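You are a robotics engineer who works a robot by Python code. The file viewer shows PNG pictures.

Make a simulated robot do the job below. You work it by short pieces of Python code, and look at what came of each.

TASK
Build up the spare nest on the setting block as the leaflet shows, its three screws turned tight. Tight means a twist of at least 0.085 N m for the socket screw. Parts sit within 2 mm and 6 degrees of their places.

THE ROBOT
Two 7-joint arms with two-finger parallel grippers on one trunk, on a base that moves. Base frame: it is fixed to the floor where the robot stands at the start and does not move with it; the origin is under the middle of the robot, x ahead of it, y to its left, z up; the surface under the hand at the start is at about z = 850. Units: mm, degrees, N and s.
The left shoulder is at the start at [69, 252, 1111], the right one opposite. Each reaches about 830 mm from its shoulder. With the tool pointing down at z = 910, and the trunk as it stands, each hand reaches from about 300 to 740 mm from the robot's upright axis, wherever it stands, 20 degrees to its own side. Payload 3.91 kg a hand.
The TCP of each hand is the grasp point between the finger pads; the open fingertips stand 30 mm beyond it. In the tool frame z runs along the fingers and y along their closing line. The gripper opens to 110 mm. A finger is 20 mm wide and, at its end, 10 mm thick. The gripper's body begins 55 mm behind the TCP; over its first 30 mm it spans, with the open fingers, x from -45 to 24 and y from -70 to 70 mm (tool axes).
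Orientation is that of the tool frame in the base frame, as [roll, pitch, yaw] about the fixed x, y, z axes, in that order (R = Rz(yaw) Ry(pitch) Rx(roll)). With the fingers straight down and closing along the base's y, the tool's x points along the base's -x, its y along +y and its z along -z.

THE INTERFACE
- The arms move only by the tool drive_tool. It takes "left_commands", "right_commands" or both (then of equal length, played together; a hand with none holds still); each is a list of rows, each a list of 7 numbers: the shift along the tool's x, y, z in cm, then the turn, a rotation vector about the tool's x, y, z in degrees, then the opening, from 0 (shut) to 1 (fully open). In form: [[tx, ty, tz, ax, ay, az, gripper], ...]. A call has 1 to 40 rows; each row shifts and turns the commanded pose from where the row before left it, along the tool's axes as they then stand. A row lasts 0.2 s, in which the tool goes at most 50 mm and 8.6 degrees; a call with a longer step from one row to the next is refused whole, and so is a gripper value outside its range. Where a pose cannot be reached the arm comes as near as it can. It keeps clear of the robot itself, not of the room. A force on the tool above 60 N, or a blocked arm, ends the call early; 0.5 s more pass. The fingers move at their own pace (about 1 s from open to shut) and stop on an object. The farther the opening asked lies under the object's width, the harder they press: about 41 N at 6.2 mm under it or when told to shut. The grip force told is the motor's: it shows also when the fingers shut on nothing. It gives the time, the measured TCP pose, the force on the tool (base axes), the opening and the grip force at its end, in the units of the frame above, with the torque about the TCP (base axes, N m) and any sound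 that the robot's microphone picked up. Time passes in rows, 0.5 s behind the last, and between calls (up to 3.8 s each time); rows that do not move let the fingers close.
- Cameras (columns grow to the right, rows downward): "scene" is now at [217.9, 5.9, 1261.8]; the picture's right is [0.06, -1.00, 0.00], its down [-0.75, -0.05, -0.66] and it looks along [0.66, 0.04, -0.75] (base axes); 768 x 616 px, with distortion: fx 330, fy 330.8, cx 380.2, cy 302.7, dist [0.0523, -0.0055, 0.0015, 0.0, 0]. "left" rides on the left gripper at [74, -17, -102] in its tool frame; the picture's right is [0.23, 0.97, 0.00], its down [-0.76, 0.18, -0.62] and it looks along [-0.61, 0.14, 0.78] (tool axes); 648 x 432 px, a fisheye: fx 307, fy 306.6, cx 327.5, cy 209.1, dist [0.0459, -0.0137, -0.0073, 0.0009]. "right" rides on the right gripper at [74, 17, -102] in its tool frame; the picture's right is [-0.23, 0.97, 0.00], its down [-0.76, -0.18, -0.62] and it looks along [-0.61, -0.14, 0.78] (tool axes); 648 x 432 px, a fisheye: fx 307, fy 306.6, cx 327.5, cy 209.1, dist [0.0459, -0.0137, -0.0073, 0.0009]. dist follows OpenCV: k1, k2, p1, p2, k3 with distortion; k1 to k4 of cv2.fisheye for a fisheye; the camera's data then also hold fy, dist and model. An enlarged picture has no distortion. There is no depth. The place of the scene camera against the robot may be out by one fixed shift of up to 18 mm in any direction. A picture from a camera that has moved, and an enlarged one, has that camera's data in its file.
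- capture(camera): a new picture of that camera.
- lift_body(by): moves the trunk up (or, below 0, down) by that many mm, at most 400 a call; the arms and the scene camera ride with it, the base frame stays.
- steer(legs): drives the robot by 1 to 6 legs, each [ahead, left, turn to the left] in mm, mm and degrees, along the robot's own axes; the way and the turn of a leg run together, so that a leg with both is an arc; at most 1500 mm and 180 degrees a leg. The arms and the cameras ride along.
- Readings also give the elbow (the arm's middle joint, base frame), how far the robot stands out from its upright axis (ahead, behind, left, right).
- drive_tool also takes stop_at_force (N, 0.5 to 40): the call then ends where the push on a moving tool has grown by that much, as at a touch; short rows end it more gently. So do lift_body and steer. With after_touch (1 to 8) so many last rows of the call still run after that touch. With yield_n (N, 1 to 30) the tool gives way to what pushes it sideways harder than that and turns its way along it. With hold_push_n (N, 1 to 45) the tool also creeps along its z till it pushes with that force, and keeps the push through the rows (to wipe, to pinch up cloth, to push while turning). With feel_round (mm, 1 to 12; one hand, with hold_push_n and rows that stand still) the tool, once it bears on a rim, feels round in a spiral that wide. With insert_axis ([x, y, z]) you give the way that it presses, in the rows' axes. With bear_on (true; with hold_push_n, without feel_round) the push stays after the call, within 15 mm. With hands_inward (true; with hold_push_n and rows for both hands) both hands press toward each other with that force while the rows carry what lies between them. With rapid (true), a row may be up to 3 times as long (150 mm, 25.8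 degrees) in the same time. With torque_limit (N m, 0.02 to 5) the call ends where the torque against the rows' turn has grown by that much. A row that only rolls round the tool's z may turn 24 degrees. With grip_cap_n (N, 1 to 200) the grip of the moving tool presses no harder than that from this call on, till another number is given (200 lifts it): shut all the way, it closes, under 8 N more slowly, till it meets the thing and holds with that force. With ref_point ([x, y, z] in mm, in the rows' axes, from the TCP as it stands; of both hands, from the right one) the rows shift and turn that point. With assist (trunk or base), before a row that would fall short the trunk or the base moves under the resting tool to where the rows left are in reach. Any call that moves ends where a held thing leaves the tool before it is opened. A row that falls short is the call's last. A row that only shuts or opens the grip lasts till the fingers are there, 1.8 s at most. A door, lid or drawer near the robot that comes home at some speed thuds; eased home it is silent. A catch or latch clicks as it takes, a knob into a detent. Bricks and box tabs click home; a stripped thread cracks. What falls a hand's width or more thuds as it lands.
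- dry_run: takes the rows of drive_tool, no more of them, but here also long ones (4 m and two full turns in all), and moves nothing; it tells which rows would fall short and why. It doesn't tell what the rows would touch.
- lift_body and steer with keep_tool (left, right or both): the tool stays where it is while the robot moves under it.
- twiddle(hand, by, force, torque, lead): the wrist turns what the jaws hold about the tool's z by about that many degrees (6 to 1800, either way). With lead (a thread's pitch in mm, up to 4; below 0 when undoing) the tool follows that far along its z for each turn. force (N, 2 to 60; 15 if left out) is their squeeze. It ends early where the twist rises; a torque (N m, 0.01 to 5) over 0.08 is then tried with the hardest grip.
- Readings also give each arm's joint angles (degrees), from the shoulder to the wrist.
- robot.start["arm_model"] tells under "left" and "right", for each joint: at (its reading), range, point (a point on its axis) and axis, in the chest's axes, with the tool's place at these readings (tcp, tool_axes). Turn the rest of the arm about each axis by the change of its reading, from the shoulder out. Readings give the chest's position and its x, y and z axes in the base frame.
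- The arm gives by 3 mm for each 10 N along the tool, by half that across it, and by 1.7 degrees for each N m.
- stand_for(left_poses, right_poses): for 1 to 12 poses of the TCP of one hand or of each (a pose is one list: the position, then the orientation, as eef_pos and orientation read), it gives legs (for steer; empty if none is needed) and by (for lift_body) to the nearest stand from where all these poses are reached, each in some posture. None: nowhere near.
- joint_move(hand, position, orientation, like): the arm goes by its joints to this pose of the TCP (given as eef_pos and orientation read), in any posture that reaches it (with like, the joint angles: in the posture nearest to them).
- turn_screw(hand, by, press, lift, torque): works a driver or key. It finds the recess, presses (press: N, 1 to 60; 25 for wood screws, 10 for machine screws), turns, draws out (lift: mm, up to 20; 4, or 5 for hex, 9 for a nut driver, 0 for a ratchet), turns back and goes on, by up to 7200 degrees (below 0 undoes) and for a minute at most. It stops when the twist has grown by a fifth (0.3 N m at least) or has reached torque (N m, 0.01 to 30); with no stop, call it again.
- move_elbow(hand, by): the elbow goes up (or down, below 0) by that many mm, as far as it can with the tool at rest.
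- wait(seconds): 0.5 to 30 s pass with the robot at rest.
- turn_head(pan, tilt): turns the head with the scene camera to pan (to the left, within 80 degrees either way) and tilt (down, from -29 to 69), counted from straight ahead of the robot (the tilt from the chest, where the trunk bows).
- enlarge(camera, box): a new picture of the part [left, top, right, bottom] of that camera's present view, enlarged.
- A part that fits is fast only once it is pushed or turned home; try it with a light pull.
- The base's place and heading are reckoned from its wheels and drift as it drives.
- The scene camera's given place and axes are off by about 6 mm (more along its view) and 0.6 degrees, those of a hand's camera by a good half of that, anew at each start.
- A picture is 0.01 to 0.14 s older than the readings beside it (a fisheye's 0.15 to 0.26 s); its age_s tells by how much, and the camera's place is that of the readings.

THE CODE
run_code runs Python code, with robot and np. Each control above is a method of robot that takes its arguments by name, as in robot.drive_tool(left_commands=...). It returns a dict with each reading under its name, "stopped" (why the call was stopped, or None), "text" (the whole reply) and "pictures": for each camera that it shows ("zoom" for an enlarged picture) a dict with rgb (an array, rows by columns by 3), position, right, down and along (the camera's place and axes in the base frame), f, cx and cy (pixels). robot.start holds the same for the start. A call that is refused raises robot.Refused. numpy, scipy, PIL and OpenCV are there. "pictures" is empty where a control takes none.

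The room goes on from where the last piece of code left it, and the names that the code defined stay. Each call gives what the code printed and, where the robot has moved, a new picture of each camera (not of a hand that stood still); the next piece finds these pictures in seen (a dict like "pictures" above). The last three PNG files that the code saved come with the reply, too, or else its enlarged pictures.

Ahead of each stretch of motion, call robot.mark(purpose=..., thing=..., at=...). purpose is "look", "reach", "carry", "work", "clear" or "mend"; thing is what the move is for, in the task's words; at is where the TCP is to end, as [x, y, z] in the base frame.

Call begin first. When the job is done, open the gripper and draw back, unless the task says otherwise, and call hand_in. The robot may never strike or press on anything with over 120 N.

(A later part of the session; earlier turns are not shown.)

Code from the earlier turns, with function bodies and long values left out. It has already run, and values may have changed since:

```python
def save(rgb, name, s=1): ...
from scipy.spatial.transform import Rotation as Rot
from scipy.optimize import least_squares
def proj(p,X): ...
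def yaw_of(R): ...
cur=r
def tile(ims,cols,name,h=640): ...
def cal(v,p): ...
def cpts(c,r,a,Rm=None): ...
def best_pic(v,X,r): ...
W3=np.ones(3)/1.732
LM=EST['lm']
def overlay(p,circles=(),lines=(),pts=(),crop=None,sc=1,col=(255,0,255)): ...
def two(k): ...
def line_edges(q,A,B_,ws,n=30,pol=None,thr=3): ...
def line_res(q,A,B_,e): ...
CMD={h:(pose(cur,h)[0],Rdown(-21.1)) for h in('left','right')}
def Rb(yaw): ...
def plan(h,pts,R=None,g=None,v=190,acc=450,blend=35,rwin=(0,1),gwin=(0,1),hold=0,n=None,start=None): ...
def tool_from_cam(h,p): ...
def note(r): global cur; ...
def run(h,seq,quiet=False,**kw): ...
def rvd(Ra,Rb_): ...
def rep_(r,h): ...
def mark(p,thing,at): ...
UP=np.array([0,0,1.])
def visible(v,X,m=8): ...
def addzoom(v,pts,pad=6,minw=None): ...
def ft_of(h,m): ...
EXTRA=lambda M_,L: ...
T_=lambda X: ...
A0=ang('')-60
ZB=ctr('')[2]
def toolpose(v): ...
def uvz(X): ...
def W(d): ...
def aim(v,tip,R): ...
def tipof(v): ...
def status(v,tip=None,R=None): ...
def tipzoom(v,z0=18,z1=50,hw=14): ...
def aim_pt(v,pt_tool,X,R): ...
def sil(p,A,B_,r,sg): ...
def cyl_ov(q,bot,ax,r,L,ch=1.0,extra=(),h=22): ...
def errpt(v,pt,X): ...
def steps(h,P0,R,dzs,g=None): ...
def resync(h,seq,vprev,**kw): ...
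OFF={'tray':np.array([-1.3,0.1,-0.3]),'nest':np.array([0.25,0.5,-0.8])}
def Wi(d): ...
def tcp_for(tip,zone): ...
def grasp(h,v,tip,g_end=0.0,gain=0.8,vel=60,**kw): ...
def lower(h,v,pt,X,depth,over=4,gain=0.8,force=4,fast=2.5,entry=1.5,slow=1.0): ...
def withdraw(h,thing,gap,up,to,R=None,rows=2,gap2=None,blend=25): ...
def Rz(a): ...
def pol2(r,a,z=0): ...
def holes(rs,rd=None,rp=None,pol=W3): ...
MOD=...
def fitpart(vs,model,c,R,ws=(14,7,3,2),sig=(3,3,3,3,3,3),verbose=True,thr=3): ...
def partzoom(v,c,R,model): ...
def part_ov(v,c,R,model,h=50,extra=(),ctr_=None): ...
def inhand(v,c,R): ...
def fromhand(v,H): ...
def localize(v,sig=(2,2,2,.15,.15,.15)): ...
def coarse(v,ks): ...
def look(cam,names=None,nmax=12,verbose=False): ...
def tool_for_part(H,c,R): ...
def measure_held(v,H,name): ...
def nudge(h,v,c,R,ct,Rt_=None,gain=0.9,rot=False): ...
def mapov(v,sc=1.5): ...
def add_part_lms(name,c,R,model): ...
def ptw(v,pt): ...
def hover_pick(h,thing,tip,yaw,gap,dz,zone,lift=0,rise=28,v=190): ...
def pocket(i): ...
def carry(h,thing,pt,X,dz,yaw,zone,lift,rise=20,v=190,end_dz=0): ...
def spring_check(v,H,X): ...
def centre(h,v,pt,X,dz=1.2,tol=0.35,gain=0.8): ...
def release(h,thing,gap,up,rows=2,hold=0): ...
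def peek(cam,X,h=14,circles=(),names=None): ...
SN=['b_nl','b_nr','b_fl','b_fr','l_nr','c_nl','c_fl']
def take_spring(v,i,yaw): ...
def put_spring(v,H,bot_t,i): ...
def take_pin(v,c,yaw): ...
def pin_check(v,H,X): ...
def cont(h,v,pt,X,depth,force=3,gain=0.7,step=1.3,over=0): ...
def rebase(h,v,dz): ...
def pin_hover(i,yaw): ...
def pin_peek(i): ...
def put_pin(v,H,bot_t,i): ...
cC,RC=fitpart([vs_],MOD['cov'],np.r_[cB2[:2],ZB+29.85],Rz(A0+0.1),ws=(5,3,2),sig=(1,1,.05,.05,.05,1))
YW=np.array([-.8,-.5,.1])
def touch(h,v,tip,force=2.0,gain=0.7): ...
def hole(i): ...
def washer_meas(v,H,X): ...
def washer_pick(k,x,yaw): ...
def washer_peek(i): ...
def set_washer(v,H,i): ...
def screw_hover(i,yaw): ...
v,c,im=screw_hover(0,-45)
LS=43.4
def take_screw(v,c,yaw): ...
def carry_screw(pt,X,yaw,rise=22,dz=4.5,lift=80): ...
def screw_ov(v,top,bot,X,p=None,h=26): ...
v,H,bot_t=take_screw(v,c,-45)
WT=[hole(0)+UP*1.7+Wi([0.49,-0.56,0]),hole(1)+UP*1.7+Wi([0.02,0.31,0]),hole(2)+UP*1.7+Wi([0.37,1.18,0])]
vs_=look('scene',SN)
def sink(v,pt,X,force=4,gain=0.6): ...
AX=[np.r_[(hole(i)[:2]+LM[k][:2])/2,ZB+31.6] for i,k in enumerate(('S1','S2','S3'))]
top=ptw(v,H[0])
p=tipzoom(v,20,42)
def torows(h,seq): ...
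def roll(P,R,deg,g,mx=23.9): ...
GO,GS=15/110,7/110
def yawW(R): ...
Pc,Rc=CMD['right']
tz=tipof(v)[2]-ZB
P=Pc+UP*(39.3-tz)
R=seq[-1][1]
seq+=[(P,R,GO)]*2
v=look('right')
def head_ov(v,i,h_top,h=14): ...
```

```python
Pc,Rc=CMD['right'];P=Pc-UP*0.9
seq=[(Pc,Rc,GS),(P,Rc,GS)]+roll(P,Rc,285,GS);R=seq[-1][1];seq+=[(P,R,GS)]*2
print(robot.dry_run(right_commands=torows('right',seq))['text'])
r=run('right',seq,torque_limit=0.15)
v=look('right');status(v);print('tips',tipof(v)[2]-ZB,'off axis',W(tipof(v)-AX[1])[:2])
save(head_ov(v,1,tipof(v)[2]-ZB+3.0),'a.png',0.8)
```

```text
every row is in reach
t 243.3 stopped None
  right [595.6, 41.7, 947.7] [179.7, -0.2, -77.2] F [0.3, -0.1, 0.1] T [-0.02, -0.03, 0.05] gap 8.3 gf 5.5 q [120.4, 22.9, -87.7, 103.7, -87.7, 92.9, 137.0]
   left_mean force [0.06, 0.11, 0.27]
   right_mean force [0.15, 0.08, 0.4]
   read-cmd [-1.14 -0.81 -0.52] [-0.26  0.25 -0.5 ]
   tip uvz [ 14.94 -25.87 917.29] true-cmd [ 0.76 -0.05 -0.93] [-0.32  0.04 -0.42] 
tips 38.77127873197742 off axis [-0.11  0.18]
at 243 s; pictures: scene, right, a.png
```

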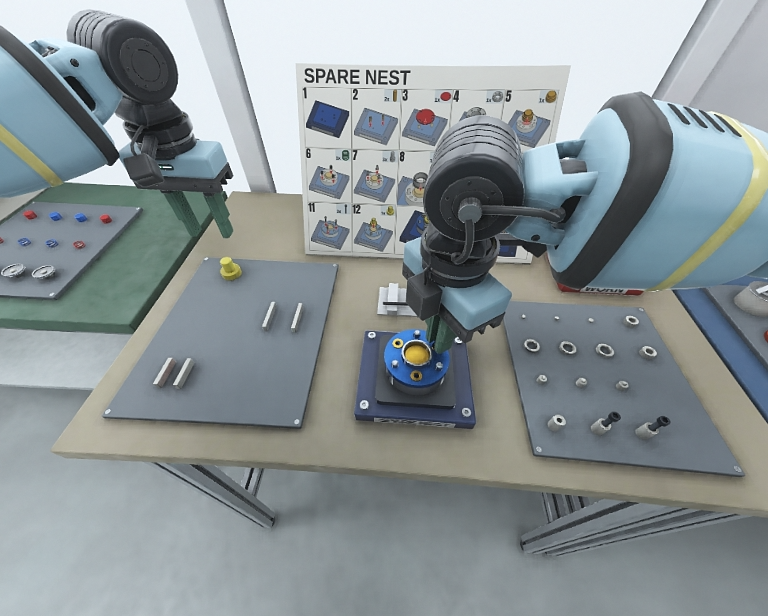

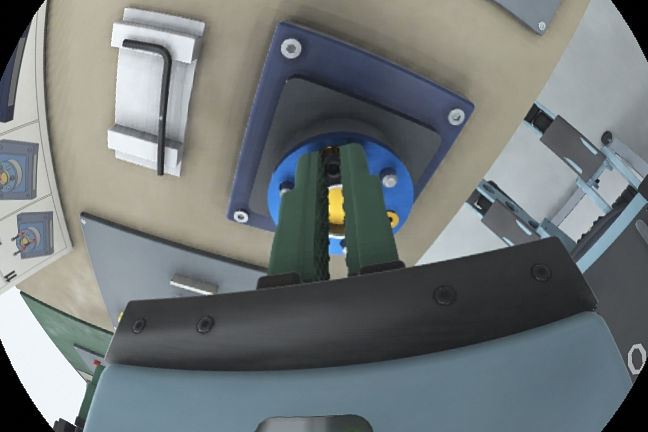

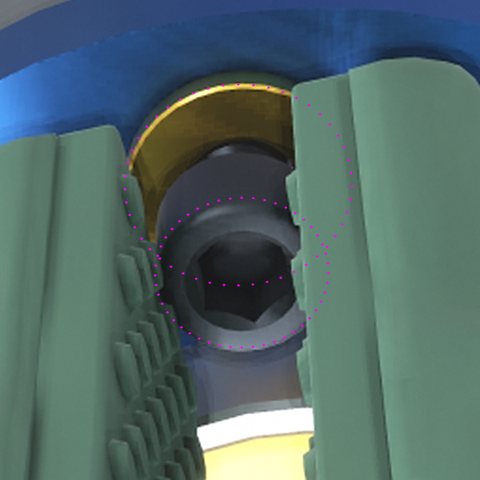

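```python
GS=5.5/110
Pc,Rc=CMD['right'];P=Pc+UP*0.3
def long_stroke(P,back,fwd=285,tl=0.15):
    Pc,Rc=CMD['right']
    seq=[(Pc,Rc,GO),(P,Rc,GO)]+roll(P,Rc,-back,GO);R=seq[-1][1];seq+=[(P,R,GO),(P,R,GS)]
    run('right',seq,quiet=True)
    seq=roll(P,R,fwd,GS);seq+=[seq[-1]]
    r=run('right',seq,quiet=True,torque_limit=tl)
    print('  stroke',r['stopped'],'F',r['right_contact_force'],'T',r['right_ft_torque'],'gap',r['right_finger_gap'],r['right_finger_force'],'q7',r['right_joint angles'][6]);return r
ims=[]
for k in range(2):
    r=long_stroke(P,285)
    if r['stopped']: break
    v=look('right');print('tips',tipof(v)[2]-ZB,'off axis',W(tipof(v)-AX[1])[:2]);ims.append(head_ov(v,1,41.75-0.79*(k+1)))
tile(ims,2,'a.png',450)
```

```text
stroke None F [0.3, 1.1, 0.3] T [0.02, 0.0, 0.0] gap 7.8 25.5 q7 136.7
tips 38.02133534951213 off axis [-0.28  0.39]
  stroke None F [0.4, 0.3, 0.1] T [0.02, -0.03, -0.01] gap 7.8 30.3 q7 137.1
tips 39.29461352870976 off axis [-0.02 -0.01]
at 258 s; pictures: scene, a.png
```

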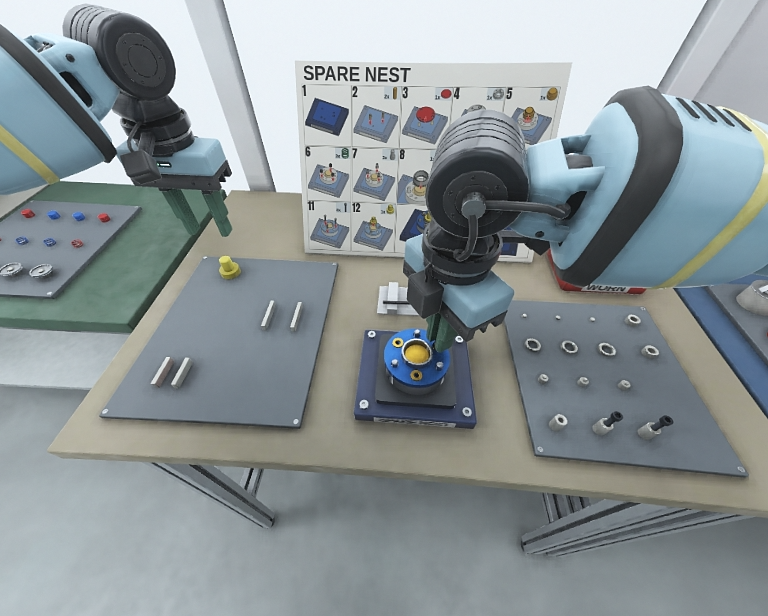

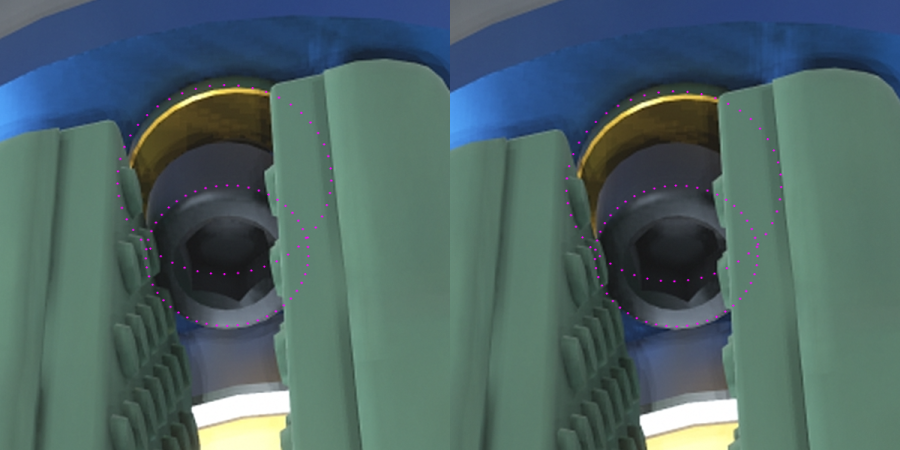

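```python
HT={1:40.2}
release('right','socket screw',24,18)
v,c,im=screw_hover(1,-150)
v,H,bot_t=take_screw(v,c,-150)
v=carry_screw(bot_t,WT[0],-120,rise=28,lift=84)
vs_=look('scene',SN)
tile([screw_ov(v,ptw(v,H[0]),ptw(v,bot_t),WT[0],h=18),screw_ov(vs_,ptw(v,H[0]),ptw(v,bot_t),WT[0],h=22)],2,'a.png',600)
```

```text
tip uvz [ -55.17 -218.84  908.79] true-cmd [-1.55  1.   -0.56] [-0.14  0.06 -0.4 ] ('ERR', array([-0.08,  1.33, 12.74]), array([-0.14,  0.06, -0.4 ]))
   fit uvz [ -54.98 -219.99  900.24] tilt(u,v) [-0.  0.] yaw 21.7 inl 0.98
[ 0.11  0.18 -0.  ]
t 265.4 stopped None
  right [459.1, -113.9, 926.9] [179.9, 0.2, 8.0] F [-0.5, 0.3, -0.3] T [0.0, -0.02, -0.02] gap 8.8 gf 41.0 q [113.9, 60.4, -83.8, 130.0, -90.5, 93.2, 40.4]
   left_mean force [-0.21, 0.04, 0.39]
   right_mean force [0.21, -0.05, -0.24]
   read-cmd [-2.66 -0.23  0.3 ] [-0.13  0.18 -0.3 ]
   tip uvz [ -55.11 -219.7   895.9 ] true-cmd [-1.63  1.04 -0.71] [-0.11  0.08 -0.48] ('ERR', array([-0.13,  0.29, -0.15]), array([-0.11,  0.08, -0.48]))
[-0.04  0.32 25.65]
   tip uvz [ 16.55  25.4  953.17] true-cmd [ 1.86  0.27 -1.62] [-0.29 -0.13 -0.56] 
   point error uvz [ 1.11 -0.09  4.08] tilt [-0.29 -0.13]
at 269 s; pictures: scene, right, a.png
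```

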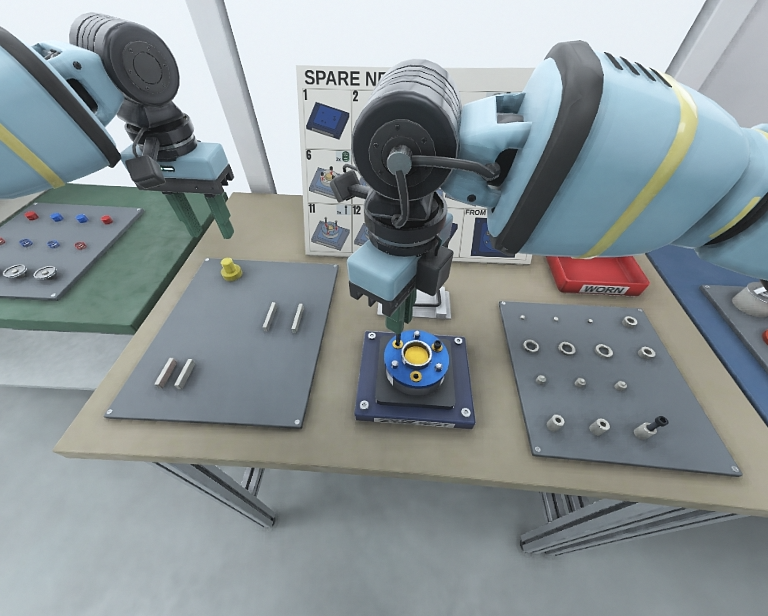

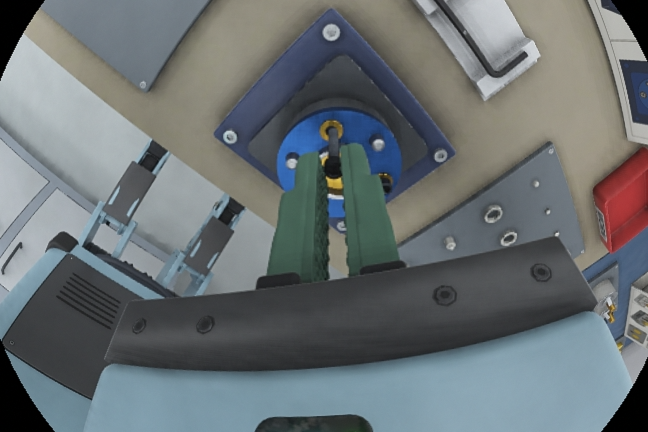

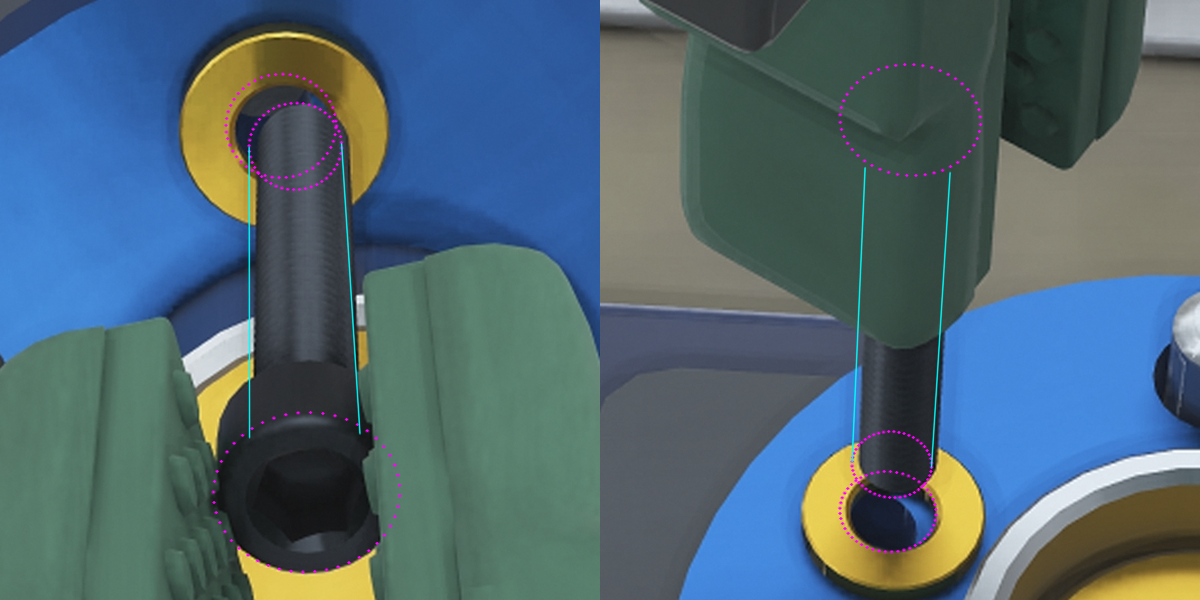

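```python
def fit_screw(vs,top,bot):
    ax=(top-bot)/np.linalg.norm(top-bot);x=np.zeros(2);ps=[best_pic(v_,bot+ax*6,5) for v_ in vs]
    for w in(10,5,3):
        b=bot+Wi([*x,0]);ax=(top-b)/np.linalg.norm(top-b);E=[]
        for p in ps:
            for s_ in(1,-1):
                A,B_=sil(p,b+ax*1.2,b+ax*11,3.0,s_);u_=proj(p,[A,B_]);t=u_[1]-u_[0];n=np.array([t[1],-t[0]]);sg=np.sign(n@(u_[0]-proj(p,b)[0]))
                e=line_edges(p,A,B_,w*p['f']/np.linalg.norm(b-p['position'])/9,n=25,pol=W3*sg,thr=1.5)
                if len(e)>5: E.append((p,s_,e))
        def f(x):
            b=bot+Wi([*x,0]);ax=(top-b)/np.linalg.norm(top-b)
            return np.r_[np.concatenate([line_res(p,*sil(p,b+ax*1.2,b+ax*11,3.0,s_),e) for p,s_,e in E]),x/0.7]
        x=least_squares(f,x,loss='soft_l1',f_scale=.5).x
    print('   tip shift',x,len(E));return bot+Wi([*x,0])
def fit_washer(vs,X):
    c,_=fitpart(vs,[(np.zeros(3),6.8,YW)],X,np.eye(3),sig=(2,2,.02,.02,.02,.01),ws=(9,4,2));return c
def fit_cover(v_):
    addzoom(v_,cpts(cC,44,np.arange(8)*np.pi/4))
    return fitpart([v_],[MOD['blue'][6]]+[(m[0],m[1],m[2],(0,70)) for m in MOD['blue'][3:6]],cC,RC,ws=(5,3,2),sig=(1,1,.05,.05,.05,1))
top=ptw(v,H[0]);b=fit_screw([v,vs_],top,ptw(v,bot_t));Pt,Rt=toolpose(v);bot_t=Rt.T@(b-Pt)
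WT[0]=fit_washer([v,vs_],WT[0]);print('washer - S1',W(WT[0]-LM['S1']))
cC2,RC2=fit_cover(vs_);print('cover hole - S',[W(cC2+RC2@MOD['blue'][i][0]-LM[k])[:2] for i,k in enumerate(('S1','S2','S3'))])
e=errpt(v,bot_t,WT[0])
tile([screw_ov(v,top,b,WT[0],h=18),screw_ov(vs_,top,b,WT[0],h=22)],2,'a.png',500)
```

```text
tip shift [ 0.26 -0.49] 4
   fit uvz [ 15.46  24.87 910.04] tilt(u,v) [-0. -0.] yaw 21.7 inl 0.45
washer - S1 [ 0.46 -1.11 31.53]
   fit uvz [ -0.35   0.51 908.3 ] tilt(u,v) [-0.01  0.08] yaw -0.21 inl 0.92
cover hole - S [array([-0.25,  0.46]), array([-0.44,  0.46]), array([-0.35,  0.62])]
   point error uvz [ 1.37 -0.17  4.07] tilt [-0.29 -0.13]
at 269 s; pictures: a.png
```

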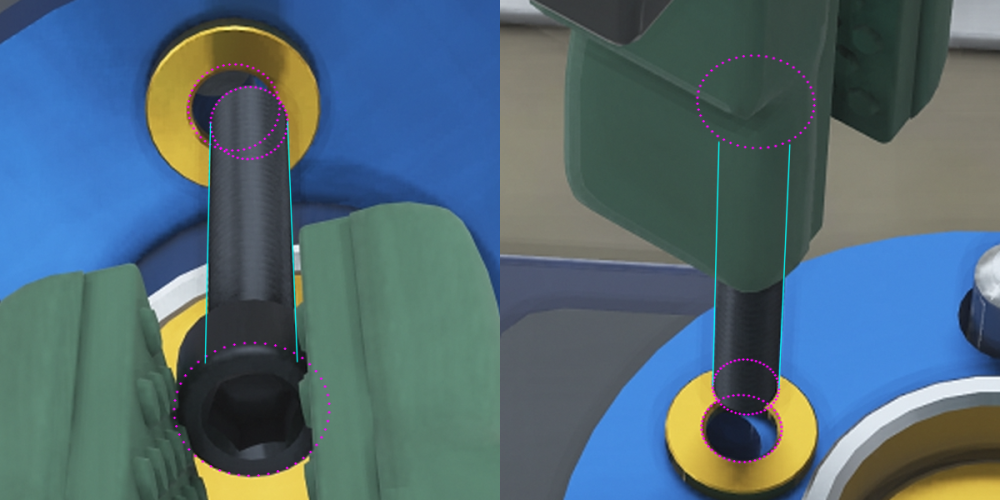

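```python
def thread_washer(v,bot_t,Wc,Hc):
    v=centre('right',v,bot_t,Wc,dz=1.3,tol=0.5,gain=0.8)
    v=cont('right',v,bot_t,Wc,1.3,force=2,gain=0.6,step=0.6)
    d=Hc-ptw(v,bot_t)
    if np.hypot(*d[:2])>0.5 and ptw(v,bot_t)[2]>ZB+29.0:
        Pc,Rc=CMD['right'];P=Pc+np.r_[d[:2]*0.85,0]
        run('right',[((Pc+P)/2,Rc,0.0)]+[(P,Rc,0.0)]*3,quiet=True);v=look('right');errpt(v,bot_t,Hc)
    return v
HC=cC2+RC2@MOD['blue'][0][0]
v=thread_washer(v,bot_t,WT[0],HC);print(cur['right_contact_force'])
vs_=look('scene',SN);top=ptw(v,H[0]);b=ptw(v,bot_t)
tile([screw_ov(v,top,b,HC+UP*1.7,h=18),screw_ov(vs_,top,b,HC+UP*1.7,h=22)],2,'a.png',500)
```

```text
tip uvz [ 15.4   25.59 950.66] true-cmd [ 1.84  0.31 -1.35] [-0.29 -0.06 -0.61] 
   point error uvz [0.17 0.01 1.57] tilt [-0.29 -0.06]
stopped: no F [-0.3, 0.3, 0.7] gap 8.8
   tip uvz [ 15.37  25.04 948.08] true-cmd [ 1.92 -0.22 -1.06] [-0.31 -0.06 -0.61] 
   point error uvz [ 0.14 -0.54 -1.01] tilt [-0.31 -0.06]
   point error uvz [-0.4   0.43 -0.51] tilt [-0.32 -0.05]
[0.8, -0.4, -0.2]
at 272 s; pictures: scene, right, a.png
```

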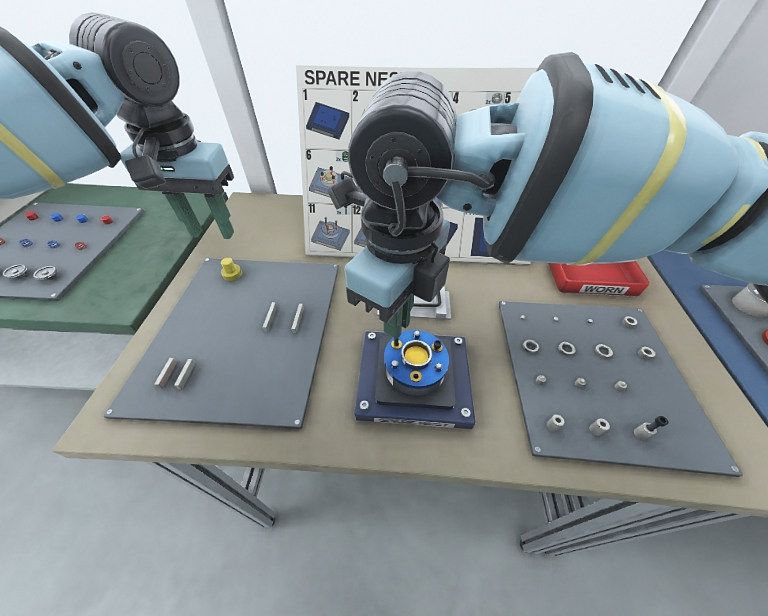

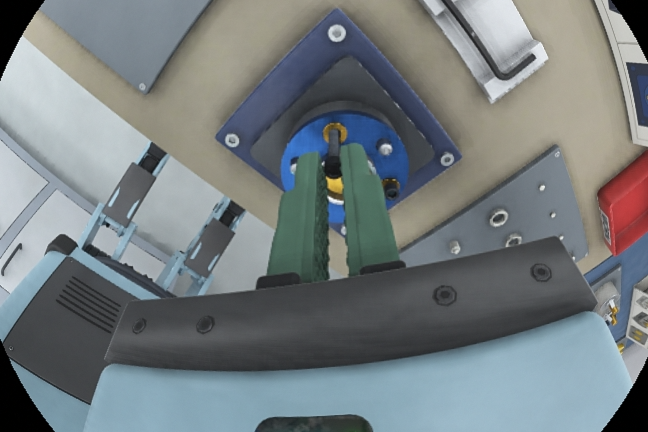

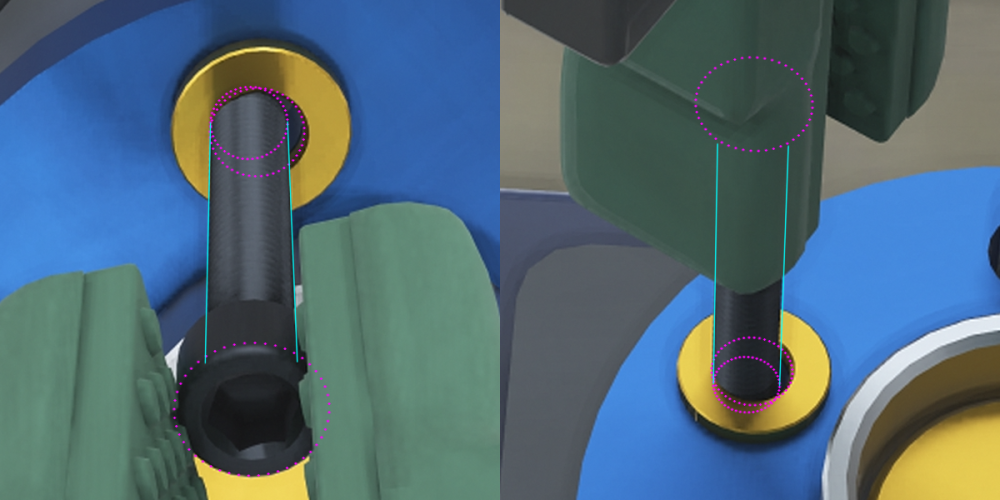

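```python
AX[0]=np.r_[LM['S1'][:2]*0.7+HC[:2]*0.3,ZB+31.6]
v=sink(v,bot_t,AX[0],gain=0.8)
top=ptw(v,H[0]);p=tipzoom(v,20,42);save(overlay(p,[(top-UP*.25,4.9),(AX[0],6.76)],crop=(top-UP*5,14)),'a.png',0.7);print('head',uvz(top)-uvz(LM['S1']))
```

```text
stopped: stopped in row 21 (right hand): the forc F [0.6, 0.3, 0.0] gap 8.8 []
   tip uvz [ 15.09  26.08 916.84] true-cmd [ 1.88 -0.39 -2.32] [-0.28 -0.11 -0.63] 
   point error uvz [ 0.44 -0.73 -0.73] tilt [-0.28 -0.11]
head [ 0.02  0.11 42.67]
at 277 s; pictures: scene, right, a.png
```

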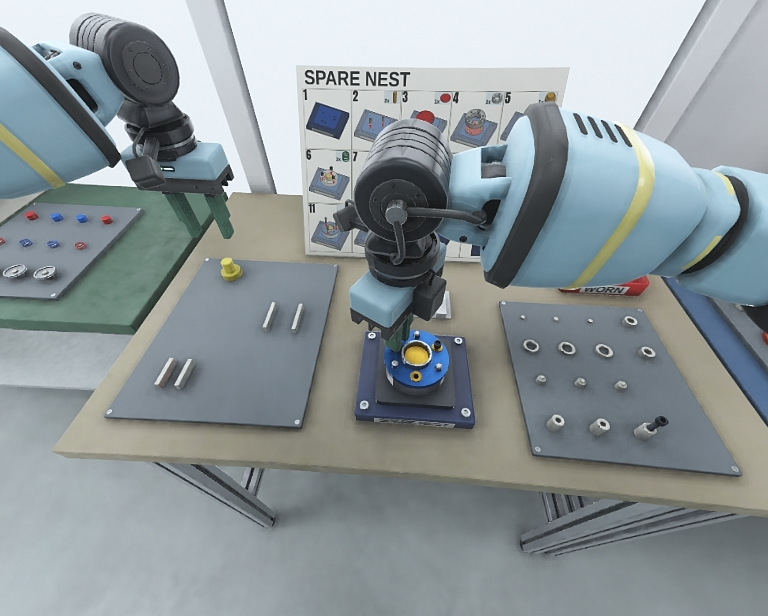

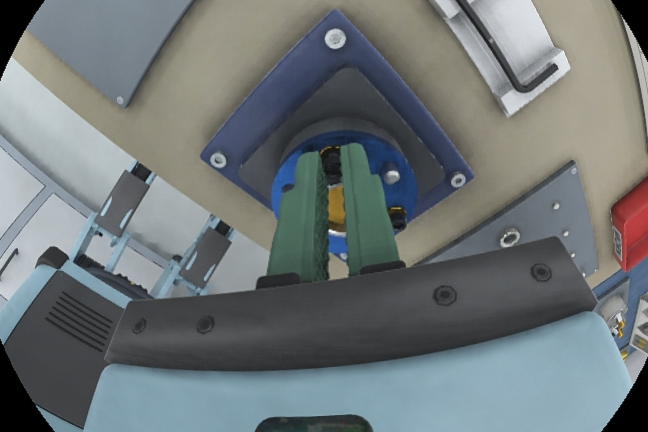

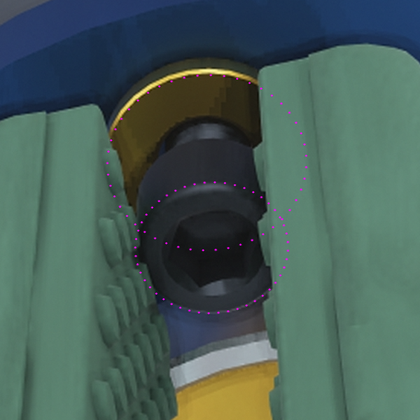

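```python
def run_down(i,v,key,n=3):
    ims=[];ht=ptw(v,H[0])[2]-ZB;AXi=LM[key]
    mark('work','socket screw',CMD['right'][0]+UP*1)
    for k in range(n):
        Pc,Rc=CMD['right'];q7=cur['right_joint angles'][6];back=q7+148
        want=39.4 if k==0 else 39.1
        d=np.r_[AXi[:2],ZB+want]-tipof(v)
        if k>0: d[2]=max(d[2],0)*0.8
        d[:2]*=0.6*(np.hypot(*d[:2])>0.45);P=Pc+d
        seq=[(Pc,Rc,GO),(P,Rc,GO)]+roll(P,Rc,-back,GO);R=seq[-1][1];seq+=[(P,R,GO)]*2
        run('right',seq,quiet=True)
        v=look('right');tz=tipof(v)[2]-ZB;print('wound back: tips',round(tz,2),'off',W(tipof(v)-AXi)[:2],'head',round(ht,2))
        P1=P+UP*np.clip(want-tz,-1.5,1.5)*(abs(want-tz)>0.3)
        P2=P1-UP*(0.8 if k==0 else 0.0)
        seq=[(P1,R,GO),(P1,R,GS),(P2,R,GS)]+roll(P2,R,285,GS);seq+=[seq[-1]]*2
        r=run('right',seq,quiet=True,torque_limit=0.15)
        v=look('right');ht-=0.79
        print('  stroke',r['stopped'],'F',r['right_contact_force'],'T',r['right_ft_torque'],'gap',r['right_finger_gap'],r['right_finger_force'],'tips',round(tipof(v)[2]-ZB,2),W(tipof(v)-AXi)[:2])
        ims.append(head_ov(v,i,ht))
        if r['stopped'] or r['right_finger_gap']<7: break
    HT[i]=ht;return v,ims
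AX[0]=np.r_[LM['S1'][:2],ZB+31.6]
v,ims=run_down(0,v,'S1');tile(ims,3,'a.png',400)
```

```text
wound back: tips 38.95 off [-0.58  0.71] head 42.67
r138 corr [ 3.91  0.78  0.43 -0.16 -0.42  0.48] [('b_fl', 0.07), ('b_nl', 0.07)] WEAK FIX
  stroke None F [-0.2, -3.8, 0.0] T [-0.09, -0.01, 0.0] gap 7.6 24.6 tips 39.61 [-0.73 -0.23]
wound back: tips 39.1 off [-0.25  1.1 ] head 41.88
  stroke None F [-1.3, -2.6, 0.5] T [-0.09, 0.04, -0.02] gap 7.6 26.7 tips 38.3 [-0.12  0.17]
wound back: tips 39.69 off [-0.06  0.77] head 41.09
  stroke None F [-2.1, -2.1, -0.3] T [-0.04, 0.06, 0.03] gap 7.7 29.6 tips 39.27 [-0.02  0.05]
at 299 s; pictures: scene, right, a.png
```

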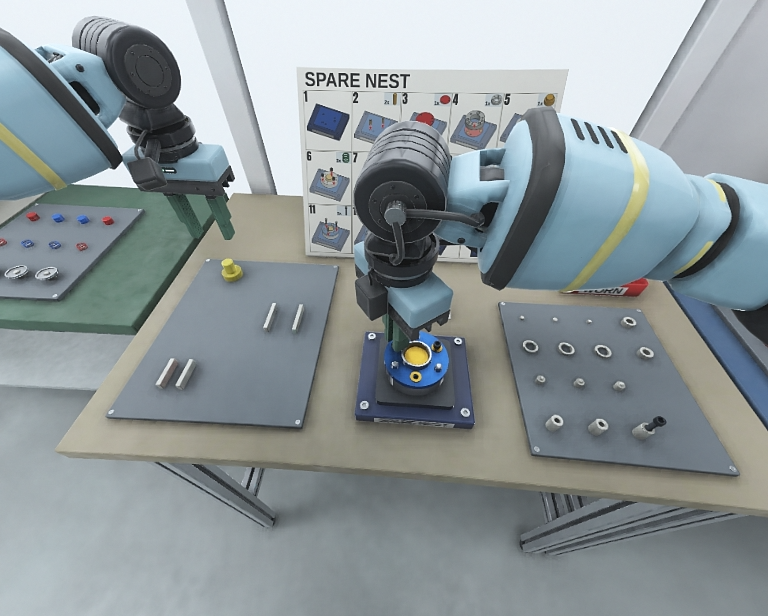

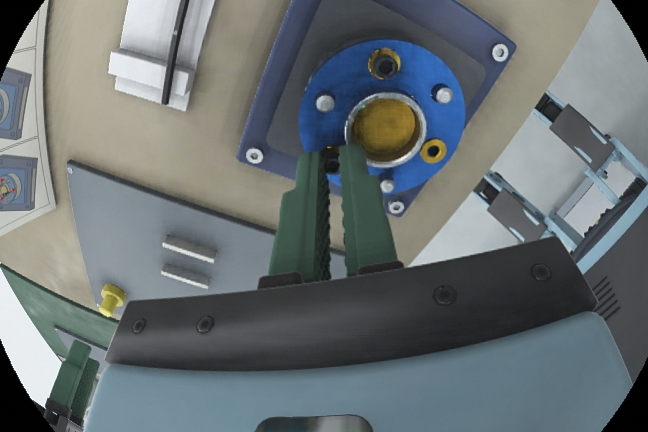

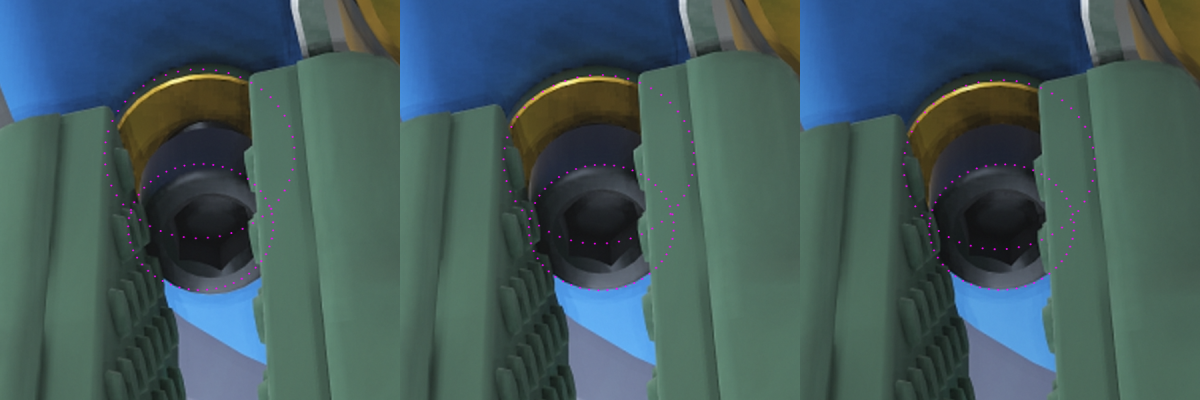

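```python
release('right','socket screw',24,18)
v,c,im=screw_hover(2,-180)
v,H,bot_t=take_screw(v,c,-180)
vs_=look('scene',SN);addzoom(vs_,cpts(WT[2],12,np.arange(8)*np.pi/4),minw=50);WT[2]=fit_washer([vs_],WT[2]);cC2,RC2=fit_cover(vs_)
HC=cC2+RC2@MOD['blue'][2][0];print('washer-S3',W(WT[2]-LM['S3']),'cover hole-S3',W(HC-LM['S3']))
OFF['nest']=np.array([1.0,0.6,-1.6])
v=carry_screw(bot_t,WT[2],-180,rise=28,lift=84)
vs_=look('scene',SN);top=ptw(v,H[0]);b=ptw(v,bot_t)
tile([screw_ov(v,top,b,WT[2],h=18),screw_ov(vs_,top,b,WT[2],h=22)],2,'a.png',600)
```

```text
tip uvz [ -55.82 -269.8   907.65] true-cmd [-2.4   0.07 -1.67] [-0.04 -0.07 -0.61] ('ERR', array([-0.87,  0.45, 11.63]), array([-0.04, -0.07, -0.61]))
   fit uvz [ -54.95 -269.99  900.22] tilt(u,v) [0. 0.] yaw 21.7 inl 0.98
[ 0.    0.26 -0.  ]
t 304.7 stopped None
  right [441.2, -159.5, 927.0] [179.9, -0.2, -21.9] F [0.5, 0.1, -0.9] T [-0.04, -0.01, -0.02] gap 8.2 gf 41.5 q [108.6, 68.8, -77.4, 129.6, -91.0, 94.7, 61.1]
   left_mean force [-0.11, 0.2, 0.14]
   right_mean force [-0.24, -0.18, -0.21]
   read-cmd [-2.96  0.25 -0.7 ] [-0.17 -0.15 -0.2 ]
   tip uvz [ -55.15 -269.61  895.94] true-cmd [-2.47  0.4  -1.75] [-0.02 -0.14 -0.19] ('ERR', array([-0.2 ,  0.38, -0.08]), array([-0.02, -0.14, -0.19]))
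[ 0.21  0.38 25.72]
   fit uvz [-29.36   0.97 910.05] tilt(u,v) [ 0. -0.] yaw 21.7 inl 0.83
   fit uvz [ -0.3    0.48 908.31] tilt(u,v) [-0.    0.03] yaw -0.27 inl 0.91
washer-S3 [ 0.64  0.97 31.53] cover hole-S3 [-0.3   0.62 29.81]
   tip uvz [-29.32   1.09 953.32] true-cmd [ 1.17  0.79 -1.95] [-0.04 -0.14 -0.2 ] 
   point error uvz [0.34 0.14 4.15] tilt [-0.04 -0.14]
at 309 s; pictures: scene, right, a.png
```

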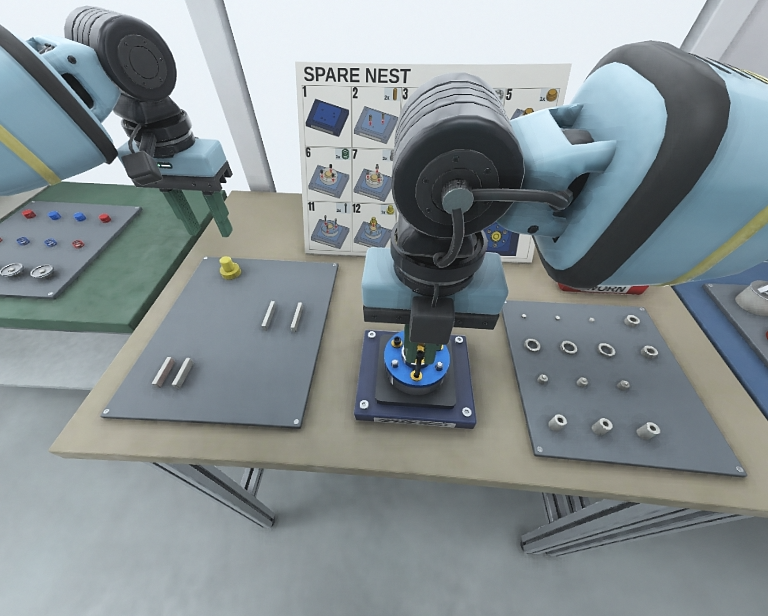

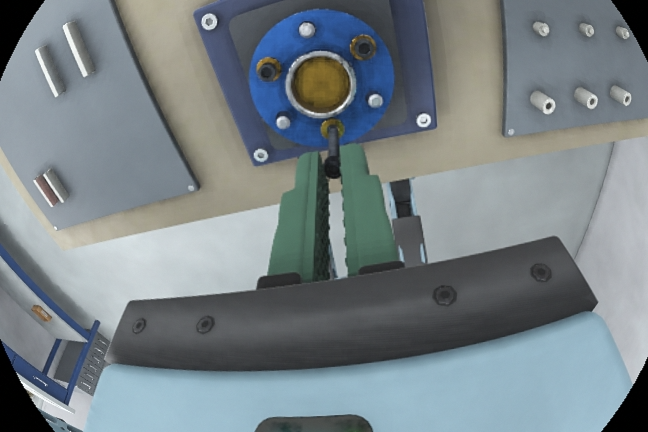

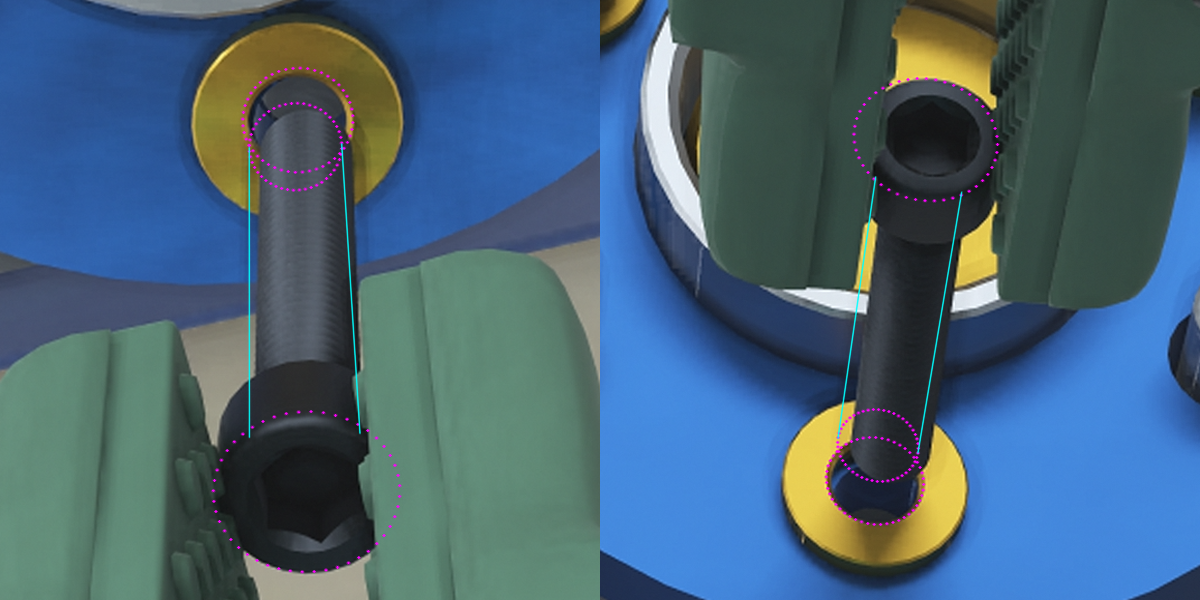

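```python
b2=fit_screw([v,vs_],top,b+Wi([0,-0.8,0]));b=b+Wi([0,W(b2-b)[1],0]);Pt,Rt=toolpose(v);bot_t=Rt.T@(b-Pt);print(bot_t)
v=thread_washer(v,bot_t,WT[2],HC);print(cur['right_contact_force'])
vs_=look('scene',SN);top=ptw(v,H[0]);b=ptw(v,bot_t)
tile([screw_ov(v,top,b,HC+UP*1.7,h=18),screw_ov(vs_,top,b,HC+UP*1.7,h=22)],2,'a.png',500)
```

```text
tip shift [ 6.83 -1.13] 4
[ 0.22  1.88 69.12]
   tip uvz [-29.26   2.13 950.46] true-cmd [ 1.49  0.41 -1.96] [-0.05 -0.16 -0.21] 
   point error uvz [ 0.41 -0.75  1.29] tilt [-0.05 -0.16]
   tip uvz [-29.31   2.13 950.56] true-cmd [ 1.77 -0.2  -1.87] [-0.04 -0.15 -0.21] 
   point error uvz [ 0.36 -0.75  1.39] tilt [-0.04 -0.15]
stopped: no F [0.6, 0.2, 0.5] gap 8.2
   tip uvz [-30.41   3.11 948.33] true-cmd [ 0.91  0.34 -1.4 ] [-0.05 -0.11 -0.2 ] 
   point error uvz [-0.76  0.23 -0.84] tilt [-0.05 -0.11]
   point error uvz [ 0.23  0.55 -0.15] tilt [-0.05 -0.12]
[-0.3, -0.5, 0.6]
at 313 s; pictures: scene, right, a.png
```

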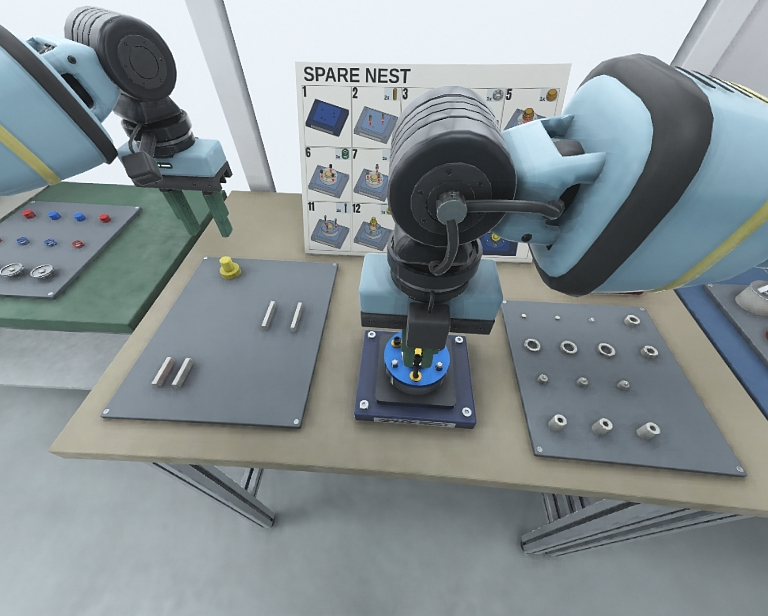

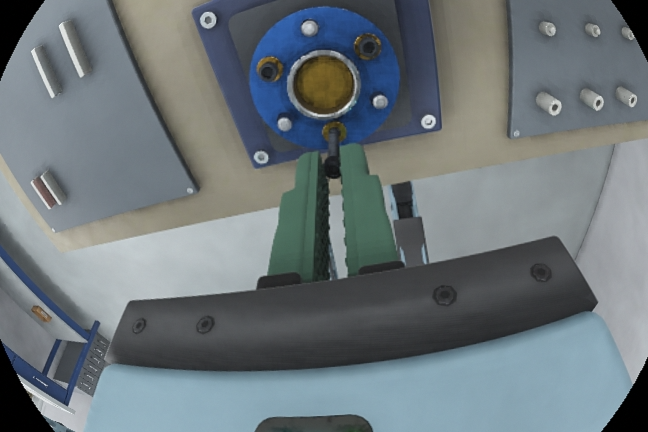

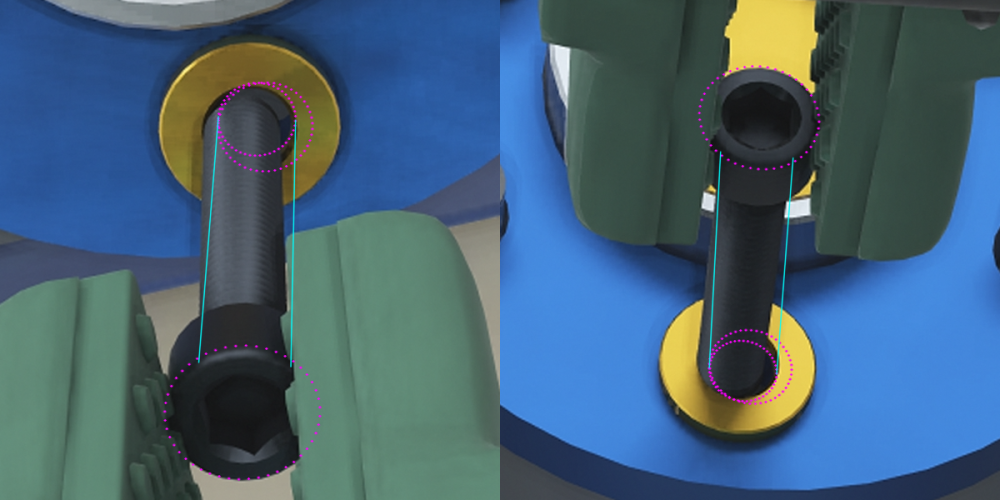

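```python
def fit_screw_dir(vs,top,bot,dirv):
    x=np.zeros(1);ps=[best_pic(v_,bot+UP*8,5) for v_ in vs];dirv=np.array(dirv)
    for w in(12,5,3):
        b=bot+dirv*x[0];ax=(top-b)/np.linalg.norm(top-b);E=[]
        for p in ps:
            for s_ in(1,-1):
                A,B_=sil(p,b+ax*4,b+ax*18,3.0,s_);u_=proj(p,[A,B_]);t=u_[1]-u_[0];n=np.array([t[1],-t[0]]);sg=np.sign(n@(u_[0]-proj(p,b+ax*4)[0]))
                e=line_edges(p,A,B_,w*p['f']/np.linalg.norm(b-p['position'])/9,n=25,pol=W3*sg,thr=1.5)
                if len(e)>5: E.append((p,s_,e))
        def f(x):
            b=bot+dirv*x[0];ax=(top-b)/np.linalg.norm(top-b)
            return np.concatenate([line_res(p,*sil(p,b+ax*4,b+ax*18,3.0,s_),e) for p,s_,e in E])
        x=least_squares(f,x,loss='soft_l1',f_scale=.5).x
    print('   tip shift',x,len(E));return bot+dirv*x[0]
b=fit_screw_dir([v,vs_],top,b+Wi([0,1.1,0]),Wi([0,1,0]));Pt,Rt=toolpose(v);bot_t=Rt.T@(b-Pt);print(bot_t);errpt(v,bot_t,HC)
AX[2]=np.r_[LM['S3'][:2]*0.4+HC[:2]*0.6,ZB+31.6]
d=AX[2]-b;Pc,Rc=CMD['right'];P=Pc+np.r_[d[:2]*0.75,0]
mark('mend','socket screw',P)
run('right',[((Pc+P)/2,Rc,0.0)]+[(P,Rc,0.0)]*3,quiet=True);v=look('right');errpt(v,bot_t,HC);print(cur['right_contact_force'])
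vs_=look('scene',SN);top=ptw(v,H[0]);b=ptw(v,bot_t)
tile([screw_ov(v,top,b,HC+UP*1.7,h=18),screw_ov(vs_,top,b,HC+UP*1.7,h=22)],2,'a.png',500)
```

```text
tip shift [0.08] 4
[ 0.21  0.7  69.12]
   point error uvz [ 0.23  1.73 -0.15] tilt [-0.05 -0.12]
   point error uvz [0.41 0.11 0.36] tilt [-0.03 -0.11]
[0.4, 0.6, 0.5]
at 313 s; pictures: scene, a.png
```

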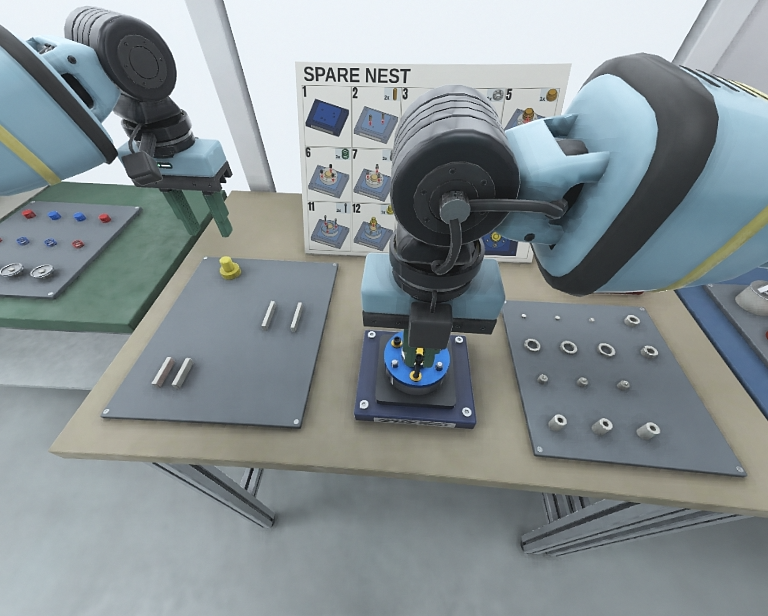

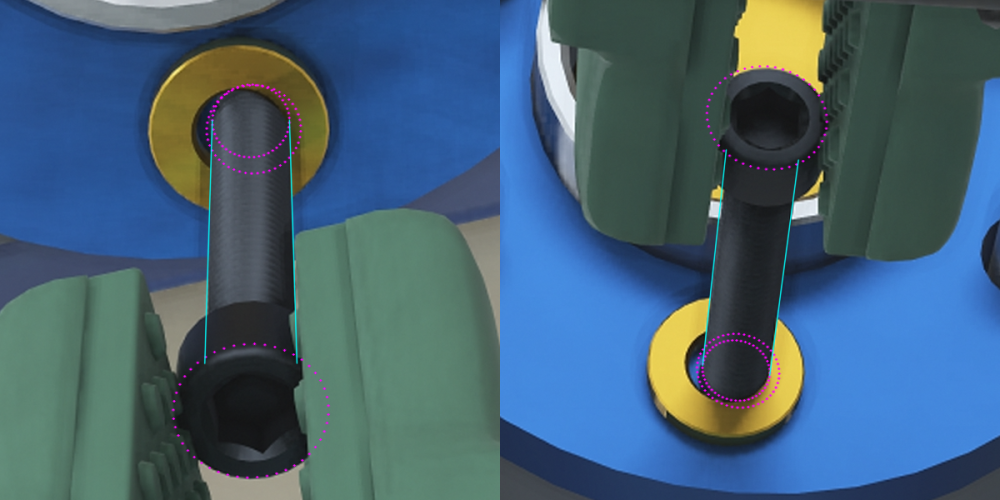

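```python
mark('carry','socket screw',CMD['right'][0]-UP*31)
v=sink(v,bot_t,AX[2],gain=0.6)
top=ptw(v,H[0]);p=tipzoom(v,20,42);save(overlay(p,[(top-UP*.25,4.9),(AX[2],6.76)],crop=(top-UP*5,14)),'a.png',0.7);print('head',uvz(top)-uvz(LM['S3']))
```

```text
stopped: stopped in row 21 (right hand): the forc F [-1.3, -2.8, 0.7] gap 8.2 []
   tip uvz [-30.12  -0.06 916.9 ] true-cmd [ 1.61 -0.51 -1.93] [-0.3  -0.1  -0.24] 
   point error uvz [ 0.34 -1.34 -0.73] tilt [-0.3 -0.1]
head [ 0.08  0.01 42.66]
at 318 s; pictures: scene, right, a.png
```

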